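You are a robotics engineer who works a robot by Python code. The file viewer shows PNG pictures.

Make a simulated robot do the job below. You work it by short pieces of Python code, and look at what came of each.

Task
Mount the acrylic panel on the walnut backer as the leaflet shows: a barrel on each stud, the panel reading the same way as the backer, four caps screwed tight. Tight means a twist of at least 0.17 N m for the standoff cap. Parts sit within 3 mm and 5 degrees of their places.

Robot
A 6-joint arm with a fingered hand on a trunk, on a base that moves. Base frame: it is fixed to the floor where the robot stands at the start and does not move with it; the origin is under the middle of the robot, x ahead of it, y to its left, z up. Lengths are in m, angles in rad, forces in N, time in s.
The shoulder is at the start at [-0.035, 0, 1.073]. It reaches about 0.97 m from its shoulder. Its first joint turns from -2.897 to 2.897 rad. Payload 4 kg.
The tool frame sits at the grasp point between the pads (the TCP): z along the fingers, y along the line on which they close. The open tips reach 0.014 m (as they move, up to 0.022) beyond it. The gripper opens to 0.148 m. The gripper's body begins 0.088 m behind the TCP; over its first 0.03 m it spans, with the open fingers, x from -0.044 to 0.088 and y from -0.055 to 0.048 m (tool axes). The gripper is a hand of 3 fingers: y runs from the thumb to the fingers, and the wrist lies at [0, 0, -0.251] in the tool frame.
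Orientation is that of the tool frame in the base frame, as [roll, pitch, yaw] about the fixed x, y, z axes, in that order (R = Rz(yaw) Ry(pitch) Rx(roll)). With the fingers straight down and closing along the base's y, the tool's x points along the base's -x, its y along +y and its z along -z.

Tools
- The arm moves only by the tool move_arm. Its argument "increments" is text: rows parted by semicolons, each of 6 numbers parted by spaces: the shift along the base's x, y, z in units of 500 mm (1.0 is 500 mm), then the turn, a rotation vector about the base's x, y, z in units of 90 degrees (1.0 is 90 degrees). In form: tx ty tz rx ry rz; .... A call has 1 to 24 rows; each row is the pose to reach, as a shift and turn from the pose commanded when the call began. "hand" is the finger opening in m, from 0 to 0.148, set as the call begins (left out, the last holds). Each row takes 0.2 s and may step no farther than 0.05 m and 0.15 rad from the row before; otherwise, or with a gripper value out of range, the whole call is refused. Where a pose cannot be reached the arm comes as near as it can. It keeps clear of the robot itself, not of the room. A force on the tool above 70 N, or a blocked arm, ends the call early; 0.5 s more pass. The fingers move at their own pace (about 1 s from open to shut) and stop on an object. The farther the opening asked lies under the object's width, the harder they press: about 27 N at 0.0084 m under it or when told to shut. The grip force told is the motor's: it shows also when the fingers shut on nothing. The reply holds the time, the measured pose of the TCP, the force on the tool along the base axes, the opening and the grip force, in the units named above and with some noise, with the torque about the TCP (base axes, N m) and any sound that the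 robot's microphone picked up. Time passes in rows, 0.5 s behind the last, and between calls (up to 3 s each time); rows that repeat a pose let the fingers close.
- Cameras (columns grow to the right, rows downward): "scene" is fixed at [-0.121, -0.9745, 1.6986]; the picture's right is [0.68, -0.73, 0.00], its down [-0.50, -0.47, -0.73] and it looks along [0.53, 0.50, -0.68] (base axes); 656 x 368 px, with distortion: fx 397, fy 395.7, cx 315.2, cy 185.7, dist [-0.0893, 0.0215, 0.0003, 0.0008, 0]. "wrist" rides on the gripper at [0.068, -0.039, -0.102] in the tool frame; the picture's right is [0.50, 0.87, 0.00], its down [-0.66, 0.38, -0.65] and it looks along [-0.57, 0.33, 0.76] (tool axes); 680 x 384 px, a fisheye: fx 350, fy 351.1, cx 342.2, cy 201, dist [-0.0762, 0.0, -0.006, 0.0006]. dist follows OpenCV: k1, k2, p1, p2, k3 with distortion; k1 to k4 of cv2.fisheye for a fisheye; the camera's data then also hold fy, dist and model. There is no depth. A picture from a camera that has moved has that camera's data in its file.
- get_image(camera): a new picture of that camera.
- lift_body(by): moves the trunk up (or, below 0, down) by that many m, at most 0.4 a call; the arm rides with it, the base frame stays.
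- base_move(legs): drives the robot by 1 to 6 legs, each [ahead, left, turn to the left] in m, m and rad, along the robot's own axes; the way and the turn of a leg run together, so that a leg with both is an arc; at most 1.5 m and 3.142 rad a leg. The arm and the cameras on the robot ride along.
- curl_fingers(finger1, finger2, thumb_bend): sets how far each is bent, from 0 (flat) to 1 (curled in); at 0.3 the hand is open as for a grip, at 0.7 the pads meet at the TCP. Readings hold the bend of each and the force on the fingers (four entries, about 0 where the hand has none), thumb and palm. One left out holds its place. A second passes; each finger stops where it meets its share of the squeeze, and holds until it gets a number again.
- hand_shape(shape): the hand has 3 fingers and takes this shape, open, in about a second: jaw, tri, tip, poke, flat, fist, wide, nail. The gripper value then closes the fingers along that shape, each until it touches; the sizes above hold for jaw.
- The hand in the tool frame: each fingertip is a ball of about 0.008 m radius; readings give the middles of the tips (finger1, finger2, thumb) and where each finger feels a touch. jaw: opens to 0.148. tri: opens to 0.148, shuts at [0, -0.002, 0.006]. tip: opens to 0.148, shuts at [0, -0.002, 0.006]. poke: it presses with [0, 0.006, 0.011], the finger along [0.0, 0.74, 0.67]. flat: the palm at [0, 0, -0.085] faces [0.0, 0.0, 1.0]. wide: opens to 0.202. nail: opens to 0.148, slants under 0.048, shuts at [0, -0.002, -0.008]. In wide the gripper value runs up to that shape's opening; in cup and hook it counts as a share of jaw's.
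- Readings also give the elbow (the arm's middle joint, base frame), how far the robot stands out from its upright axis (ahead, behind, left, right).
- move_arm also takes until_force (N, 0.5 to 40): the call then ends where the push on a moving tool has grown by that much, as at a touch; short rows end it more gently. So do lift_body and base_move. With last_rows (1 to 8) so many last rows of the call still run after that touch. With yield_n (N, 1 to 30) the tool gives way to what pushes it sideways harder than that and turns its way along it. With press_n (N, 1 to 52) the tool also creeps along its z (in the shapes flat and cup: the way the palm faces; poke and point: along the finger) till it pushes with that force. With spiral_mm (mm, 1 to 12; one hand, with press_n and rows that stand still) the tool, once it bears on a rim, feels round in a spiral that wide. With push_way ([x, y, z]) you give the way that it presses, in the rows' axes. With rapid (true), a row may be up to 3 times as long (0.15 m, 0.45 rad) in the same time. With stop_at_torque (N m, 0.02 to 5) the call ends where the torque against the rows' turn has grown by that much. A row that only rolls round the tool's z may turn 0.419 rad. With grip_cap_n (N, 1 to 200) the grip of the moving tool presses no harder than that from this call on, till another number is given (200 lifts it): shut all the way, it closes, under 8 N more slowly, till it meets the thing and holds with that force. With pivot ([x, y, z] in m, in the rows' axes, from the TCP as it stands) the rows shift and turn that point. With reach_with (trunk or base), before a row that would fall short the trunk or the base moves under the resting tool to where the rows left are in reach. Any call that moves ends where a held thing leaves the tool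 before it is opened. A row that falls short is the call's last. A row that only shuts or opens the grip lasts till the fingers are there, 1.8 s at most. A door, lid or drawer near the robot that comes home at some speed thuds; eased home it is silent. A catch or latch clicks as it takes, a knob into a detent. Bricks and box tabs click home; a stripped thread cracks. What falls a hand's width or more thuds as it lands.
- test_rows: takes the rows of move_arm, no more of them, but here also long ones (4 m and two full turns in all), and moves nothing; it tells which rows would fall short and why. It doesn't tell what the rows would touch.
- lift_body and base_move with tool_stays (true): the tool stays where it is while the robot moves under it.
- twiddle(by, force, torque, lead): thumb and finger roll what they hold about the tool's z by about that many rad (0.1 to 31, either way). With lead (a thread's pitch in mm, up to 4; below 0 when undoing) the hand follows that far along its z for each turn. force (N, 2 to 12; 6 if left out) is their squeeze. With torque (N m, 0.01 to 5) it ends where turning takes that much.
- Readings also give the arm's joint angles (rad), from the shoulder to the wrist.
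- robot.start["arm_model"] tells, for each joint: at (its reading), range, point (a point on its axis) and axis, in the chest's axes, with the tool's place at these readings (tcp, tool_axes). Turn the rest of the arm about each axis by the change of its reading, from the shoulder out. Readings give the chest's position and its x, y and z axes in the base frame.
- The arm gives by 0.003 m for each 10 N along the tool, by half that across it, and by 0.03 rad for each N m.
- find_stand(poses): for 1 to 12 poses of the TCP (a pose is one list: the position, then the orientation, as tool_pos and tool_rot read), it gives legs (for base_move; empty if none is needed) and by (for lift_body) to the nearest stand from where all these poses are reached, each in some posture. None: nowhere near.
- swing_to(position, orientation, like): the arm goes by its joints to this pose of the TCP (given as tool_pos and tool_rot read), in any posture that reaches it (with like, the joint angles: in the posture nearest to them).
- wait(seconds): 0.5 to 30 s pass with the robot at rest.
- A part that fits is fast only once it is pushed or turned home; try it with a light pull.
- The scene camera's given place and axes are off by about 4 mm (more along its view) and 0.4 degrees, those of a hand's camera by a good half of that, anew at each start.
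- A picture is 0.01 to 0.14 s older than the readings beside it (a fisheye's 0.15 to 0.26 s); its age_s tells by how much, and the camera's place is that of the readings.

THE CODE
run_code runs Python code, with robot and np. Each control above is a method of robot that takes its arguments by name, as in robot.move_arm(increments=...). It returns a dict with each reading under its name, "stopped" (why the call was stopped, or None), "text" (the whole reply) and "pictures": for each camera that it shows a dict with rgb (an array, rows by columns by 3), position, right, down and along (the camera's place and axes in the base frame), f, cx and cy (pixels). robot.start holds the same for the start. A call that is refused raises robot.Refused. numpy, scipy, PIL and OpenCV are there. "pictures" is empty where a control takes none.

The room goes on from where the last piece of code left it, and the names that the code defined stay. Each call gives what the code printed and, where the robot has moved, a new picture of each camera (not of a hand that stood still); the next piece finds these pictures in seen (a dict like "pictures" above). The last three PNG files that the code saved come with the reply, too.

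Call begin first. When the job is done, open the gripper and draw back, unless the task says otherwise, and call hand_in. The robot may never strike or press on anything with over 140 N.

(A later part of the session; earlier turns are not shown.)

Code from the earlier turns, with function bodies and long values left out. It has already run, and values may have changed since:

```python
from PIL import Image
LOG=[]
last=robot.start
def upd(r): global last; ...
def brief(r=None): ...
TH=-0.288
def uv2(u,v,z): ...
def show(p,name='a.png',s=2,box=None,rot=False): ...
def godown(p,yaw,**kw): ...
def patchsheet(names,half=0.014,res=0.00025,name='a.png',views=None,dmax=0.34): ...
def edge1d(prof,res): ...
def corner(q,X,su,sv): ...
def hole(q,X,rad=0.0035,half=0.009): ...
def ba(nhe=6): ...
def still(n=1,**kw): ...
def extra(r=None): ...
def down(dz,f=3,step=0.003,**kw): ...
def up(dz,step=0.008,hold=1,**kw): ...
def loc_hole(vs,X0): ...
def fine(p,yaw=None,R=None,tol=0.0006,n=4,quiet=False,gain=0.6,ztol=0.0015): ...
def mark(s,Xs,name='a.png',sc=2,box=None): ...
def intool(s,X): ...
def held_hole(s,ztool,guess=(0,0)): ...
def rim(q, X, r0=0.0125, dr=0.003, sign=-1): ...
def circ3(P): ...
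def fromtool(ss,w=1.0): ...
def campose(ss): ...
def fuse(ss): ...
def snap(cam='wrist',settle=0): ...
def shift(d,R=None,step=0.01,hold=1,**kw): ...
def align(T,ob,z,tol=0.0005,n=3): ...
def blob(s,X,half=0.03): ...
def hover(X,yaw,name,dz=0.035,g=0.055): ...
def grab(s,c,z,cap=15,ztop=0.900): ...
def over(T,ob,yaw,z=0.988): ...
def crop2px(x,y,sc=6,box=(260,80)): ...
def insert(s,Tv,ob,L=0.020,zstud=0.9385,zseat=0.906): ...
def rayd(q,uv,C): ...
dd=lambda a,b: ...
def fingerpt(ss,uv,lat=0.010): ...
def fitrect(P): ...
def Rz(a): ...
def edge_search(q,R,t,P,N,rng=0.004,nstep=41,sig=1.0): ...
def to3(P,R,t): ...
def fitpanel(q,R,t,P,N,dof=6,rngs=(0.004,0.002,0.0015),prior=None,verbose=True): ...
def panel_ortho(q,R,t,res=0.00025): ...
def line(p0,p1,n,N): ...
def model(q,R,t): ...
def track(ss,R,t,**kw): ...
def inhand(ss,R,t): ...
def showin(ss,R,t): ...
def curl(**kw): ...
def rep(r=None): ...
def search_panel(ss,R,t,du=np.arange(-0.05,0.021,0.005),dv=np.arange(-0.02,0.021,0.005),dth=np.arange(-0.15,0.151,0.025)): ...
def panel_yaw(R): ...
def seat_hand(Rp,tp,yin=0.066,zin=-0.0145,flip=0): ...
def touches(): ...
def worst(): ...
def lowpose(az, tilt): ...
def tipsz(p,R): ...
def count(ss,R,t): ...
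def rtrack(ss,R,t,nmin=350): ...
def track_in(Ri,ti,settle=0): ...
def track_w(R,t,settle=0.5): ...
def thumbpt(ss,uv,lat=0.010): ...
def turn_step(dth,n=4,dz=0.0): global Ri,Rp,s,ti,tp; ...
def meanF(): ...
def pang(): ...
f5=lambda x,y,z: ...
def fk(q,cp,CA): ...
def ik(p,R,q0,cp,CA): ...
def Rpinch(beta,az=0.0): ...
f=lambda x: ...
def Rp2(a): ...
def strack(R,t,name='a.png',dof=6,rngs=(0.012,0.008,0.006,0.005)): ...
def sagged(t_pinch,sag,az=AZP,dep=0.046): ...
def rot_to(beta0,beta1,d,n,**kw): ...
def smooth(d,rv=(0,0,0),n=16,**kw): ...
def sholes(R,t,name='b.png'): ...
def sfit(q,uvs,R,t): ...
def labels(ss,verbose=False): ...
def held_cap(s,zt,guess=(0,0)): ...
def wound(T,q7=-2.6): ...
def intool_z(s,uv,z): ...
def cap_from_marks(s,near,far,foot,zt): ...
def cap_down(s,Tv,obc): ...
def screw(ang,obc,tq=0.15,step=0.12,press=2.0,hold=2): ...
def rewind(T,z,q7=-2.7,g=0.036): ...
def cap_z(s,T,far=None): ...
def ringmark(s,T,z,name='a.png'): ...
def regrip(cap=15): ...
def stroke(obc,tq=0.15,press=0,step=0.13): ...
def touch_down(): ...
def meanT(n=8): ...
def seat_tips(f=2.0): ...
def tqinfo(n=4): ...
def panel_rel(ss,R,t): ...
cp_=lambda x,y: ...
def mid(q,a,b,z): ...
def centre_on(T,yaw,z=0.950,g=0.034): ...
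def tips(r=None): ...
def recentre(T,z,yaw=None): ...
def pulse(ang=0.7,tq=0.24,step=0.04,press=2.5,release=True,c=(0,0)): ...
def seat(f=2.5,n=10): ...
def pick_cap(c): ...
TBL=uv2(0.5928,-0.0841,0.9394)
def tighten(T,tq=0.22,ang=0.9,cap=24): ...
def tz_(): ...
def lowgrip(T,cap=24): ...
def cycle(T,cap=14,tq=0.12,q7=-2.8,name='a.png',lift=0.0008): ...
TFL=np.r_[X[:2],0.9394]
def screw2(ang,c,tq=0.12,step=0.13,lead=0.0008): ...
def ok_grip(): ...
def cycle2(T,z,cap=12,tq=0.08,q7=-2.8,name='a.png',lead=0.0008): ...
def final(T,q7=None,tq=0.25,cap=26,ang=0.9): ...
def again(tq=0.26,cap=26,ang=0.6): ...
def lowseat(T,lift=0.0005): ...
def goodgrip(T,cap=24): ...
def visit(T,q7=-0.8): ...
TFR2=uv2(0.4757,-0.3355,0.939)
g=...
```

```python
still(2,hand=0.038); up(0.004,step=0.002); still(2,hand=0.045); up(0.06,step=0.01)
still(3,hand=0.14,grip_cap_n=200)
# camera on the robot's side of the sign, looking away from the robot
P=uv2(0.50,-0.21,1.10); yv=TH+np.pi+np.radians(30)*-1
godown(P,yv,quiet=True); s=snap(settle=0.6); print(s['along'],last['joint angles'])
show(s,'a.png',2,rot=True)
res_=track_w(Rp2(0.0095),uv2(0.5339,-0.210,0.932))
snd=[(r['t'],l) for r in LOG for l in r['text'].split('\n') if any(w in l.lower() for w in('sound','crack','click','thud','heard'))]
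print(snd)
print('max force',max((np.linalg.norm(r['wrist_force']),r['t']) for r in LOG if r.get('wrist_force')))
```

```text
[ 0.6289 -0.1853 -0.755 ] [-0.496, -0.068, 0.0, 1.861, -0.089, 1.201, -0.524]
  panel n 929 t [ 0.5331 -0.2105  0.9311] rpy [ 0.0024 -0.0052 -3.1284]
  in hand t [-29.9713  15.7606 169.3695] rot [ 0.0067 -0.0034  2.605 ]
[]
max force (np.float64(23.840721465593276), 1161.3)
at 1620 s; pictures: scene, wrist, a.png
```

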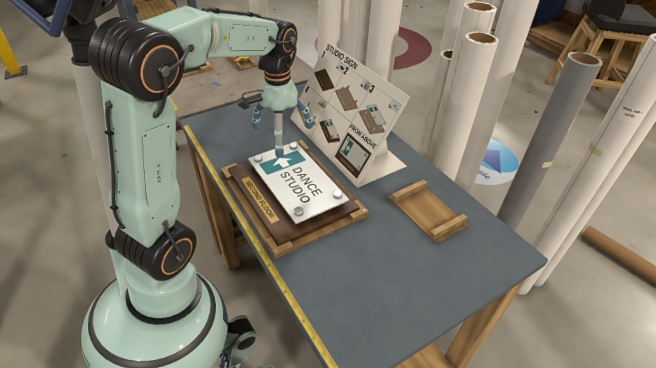

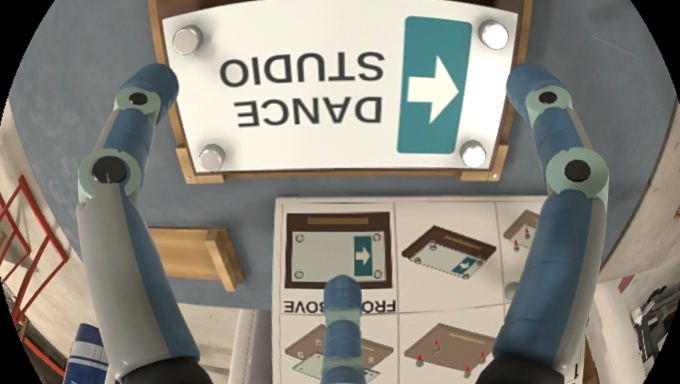

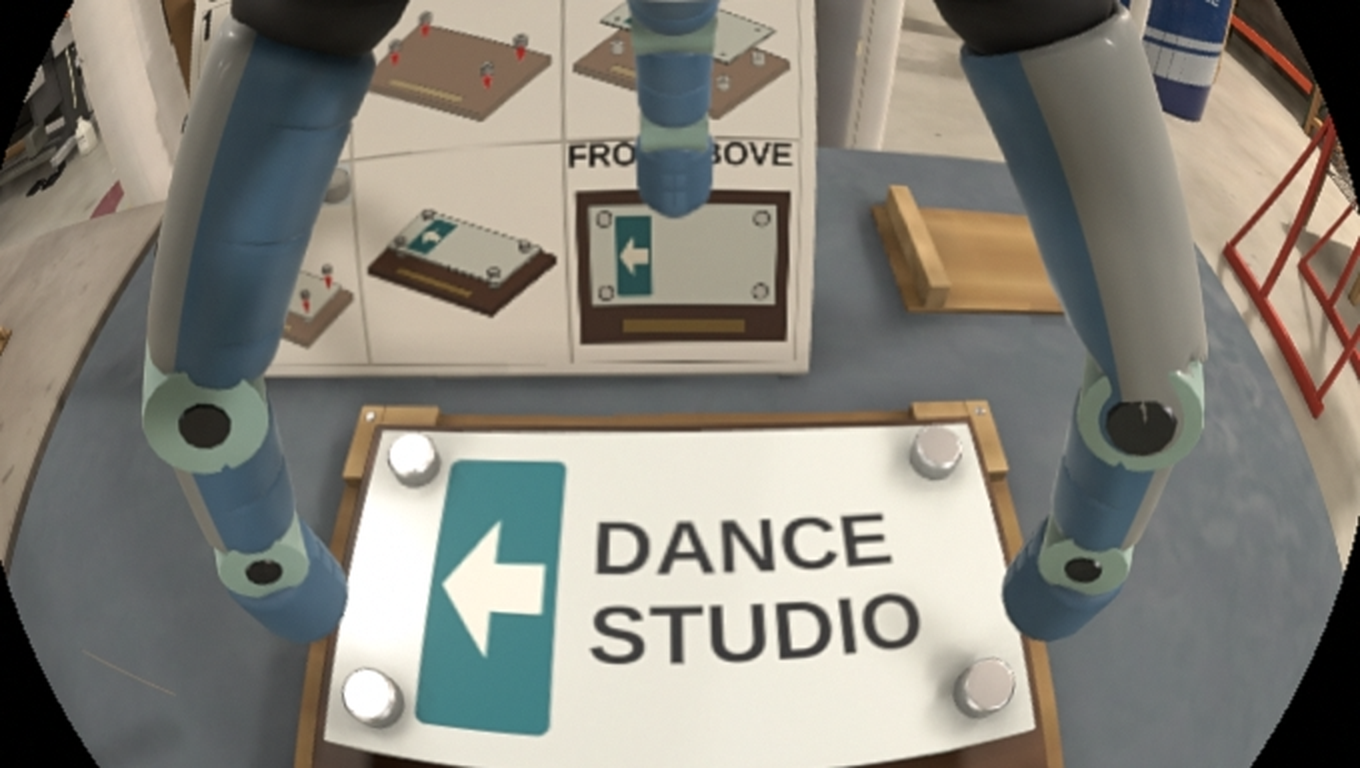

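```python
godown(uv2(0.47,-0.21,1.14),yv,quiet=True); s=snap(settle=0.6); show(s,'b.png',2,rot=True)
godown(uv2(0.47,-0.62,1.15),yv-0.7,quiet=True); upd(robot.wait(seconds=2)); brief()
sc=snap('scene'); s0=robot.start['pictures']['scene']['rgb']
Image.fromarray(np.vstack([s0,sc['rgb']])).resize((1312,1472),Image.LANCZOS).save('a.png')
show(sc,'c.png',6,(210,130,380,270))
```

```text
t 1626.5 pos [0.274, -0.7271, 1.1501] rot [-3.141, 0.003, 1.632] F [-0.1, 0.3, 0.3] T [-0.01, -0.01, 0.0] gap 0.1398 grip 0.1 stop None
at 1626 s; pictures: scene, wrist, b.png, a.png, c.png
```

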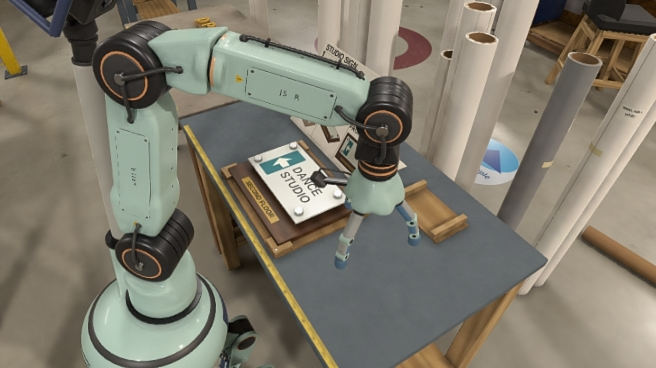

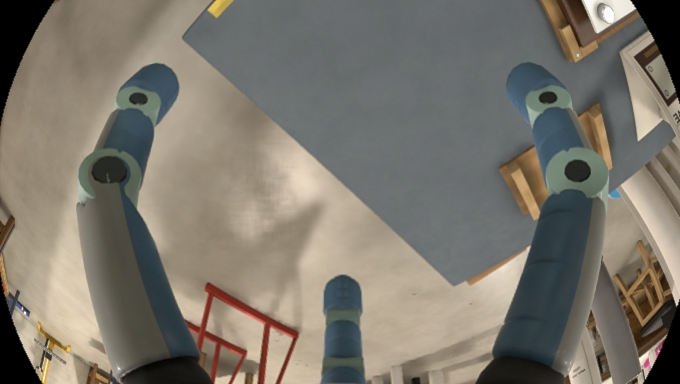

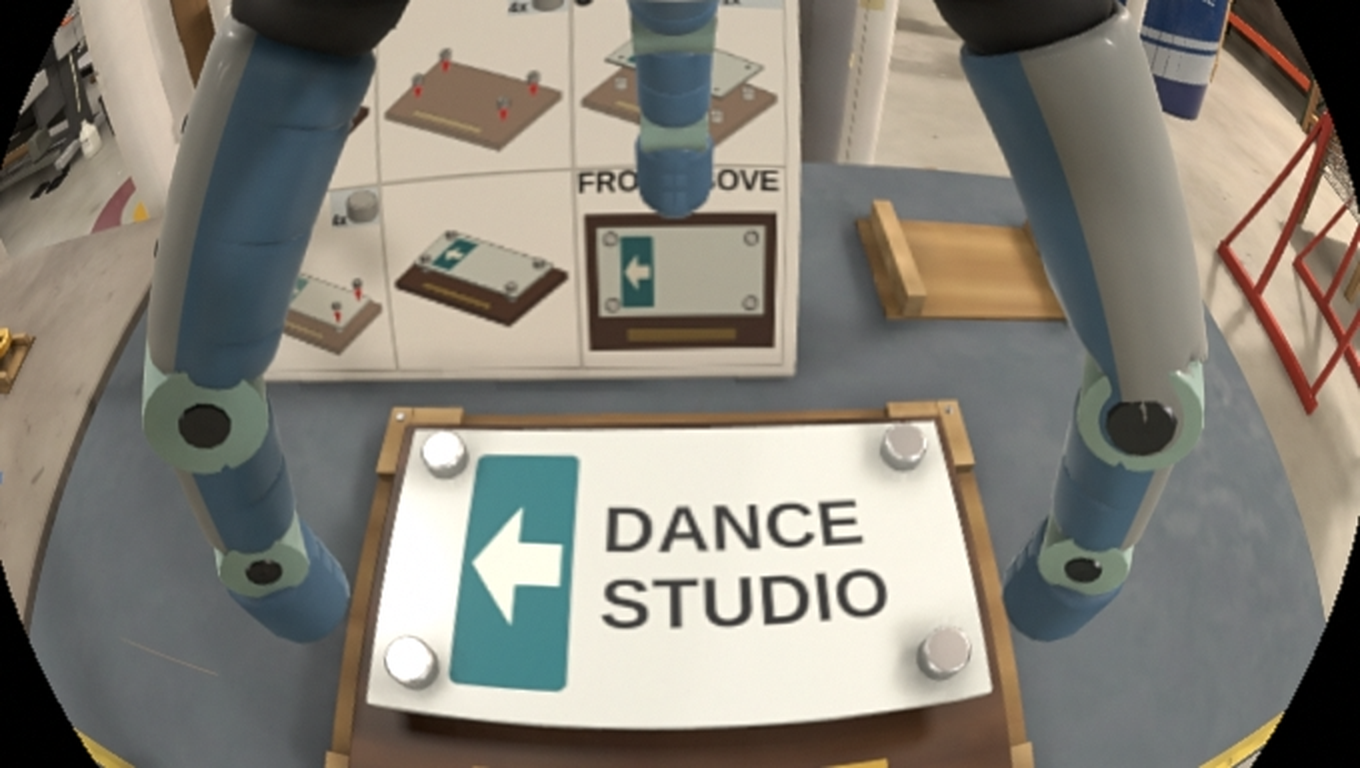

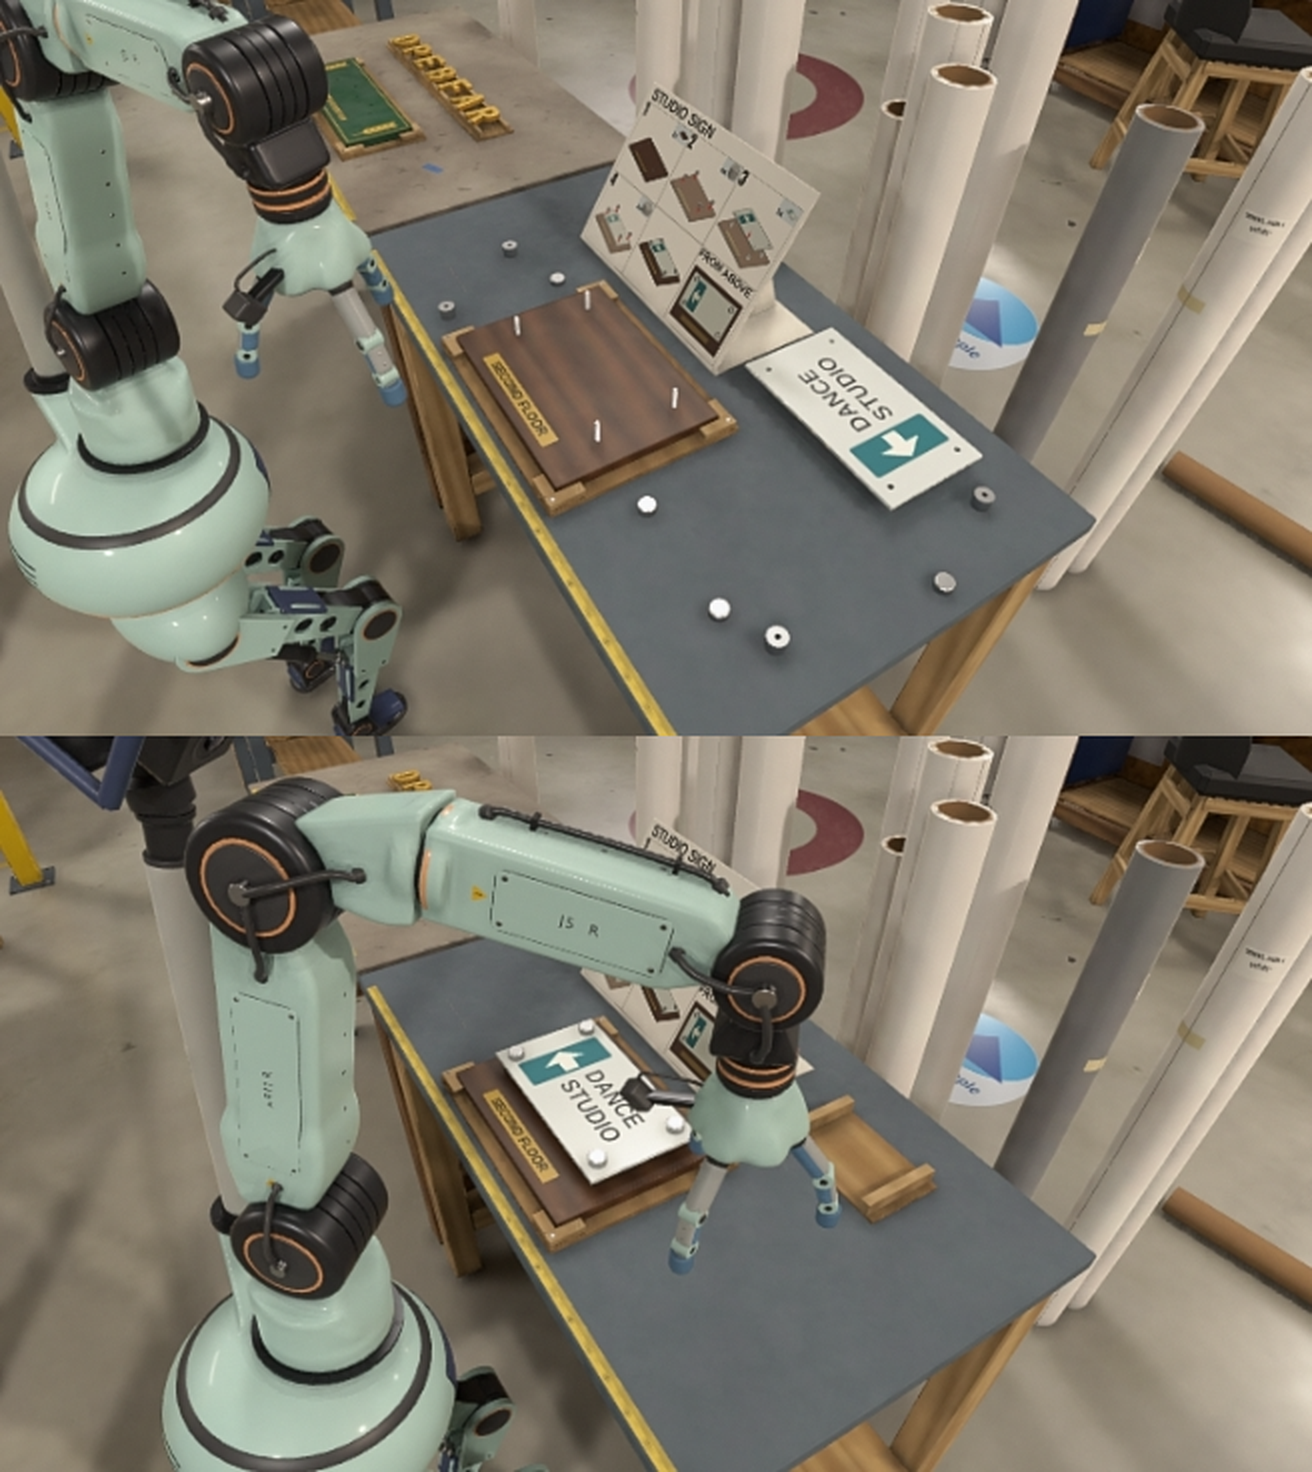

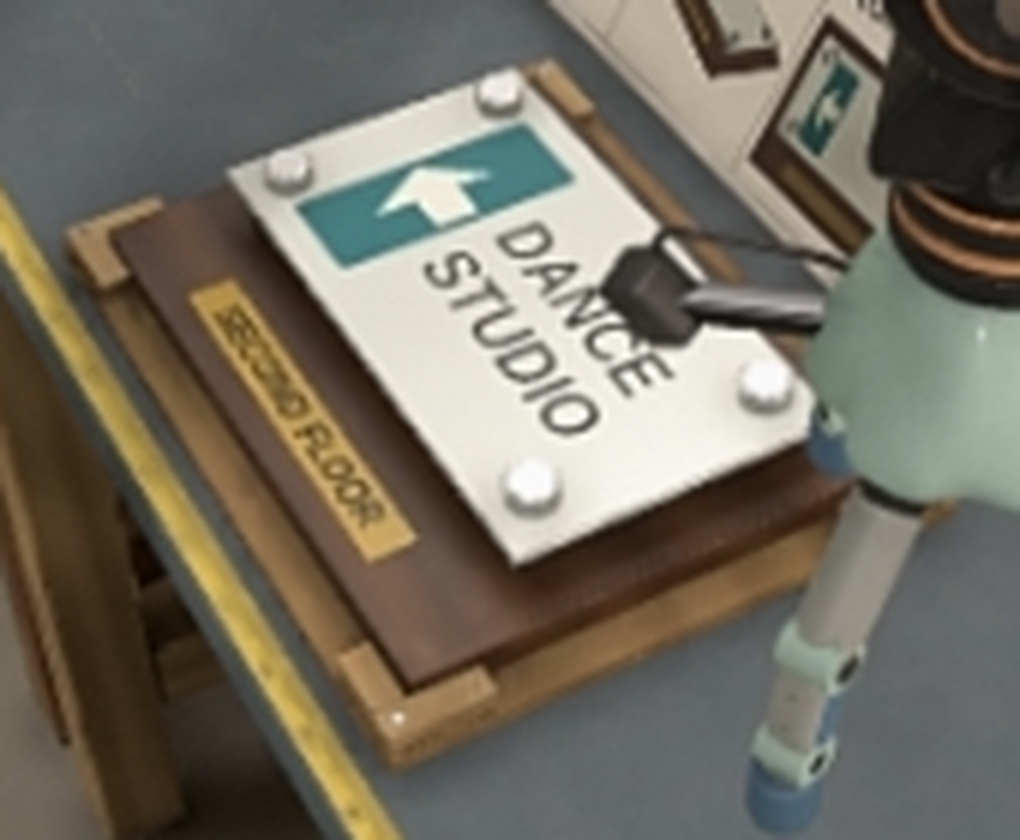

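Request:
hand_in()

```text
Handed in.
```

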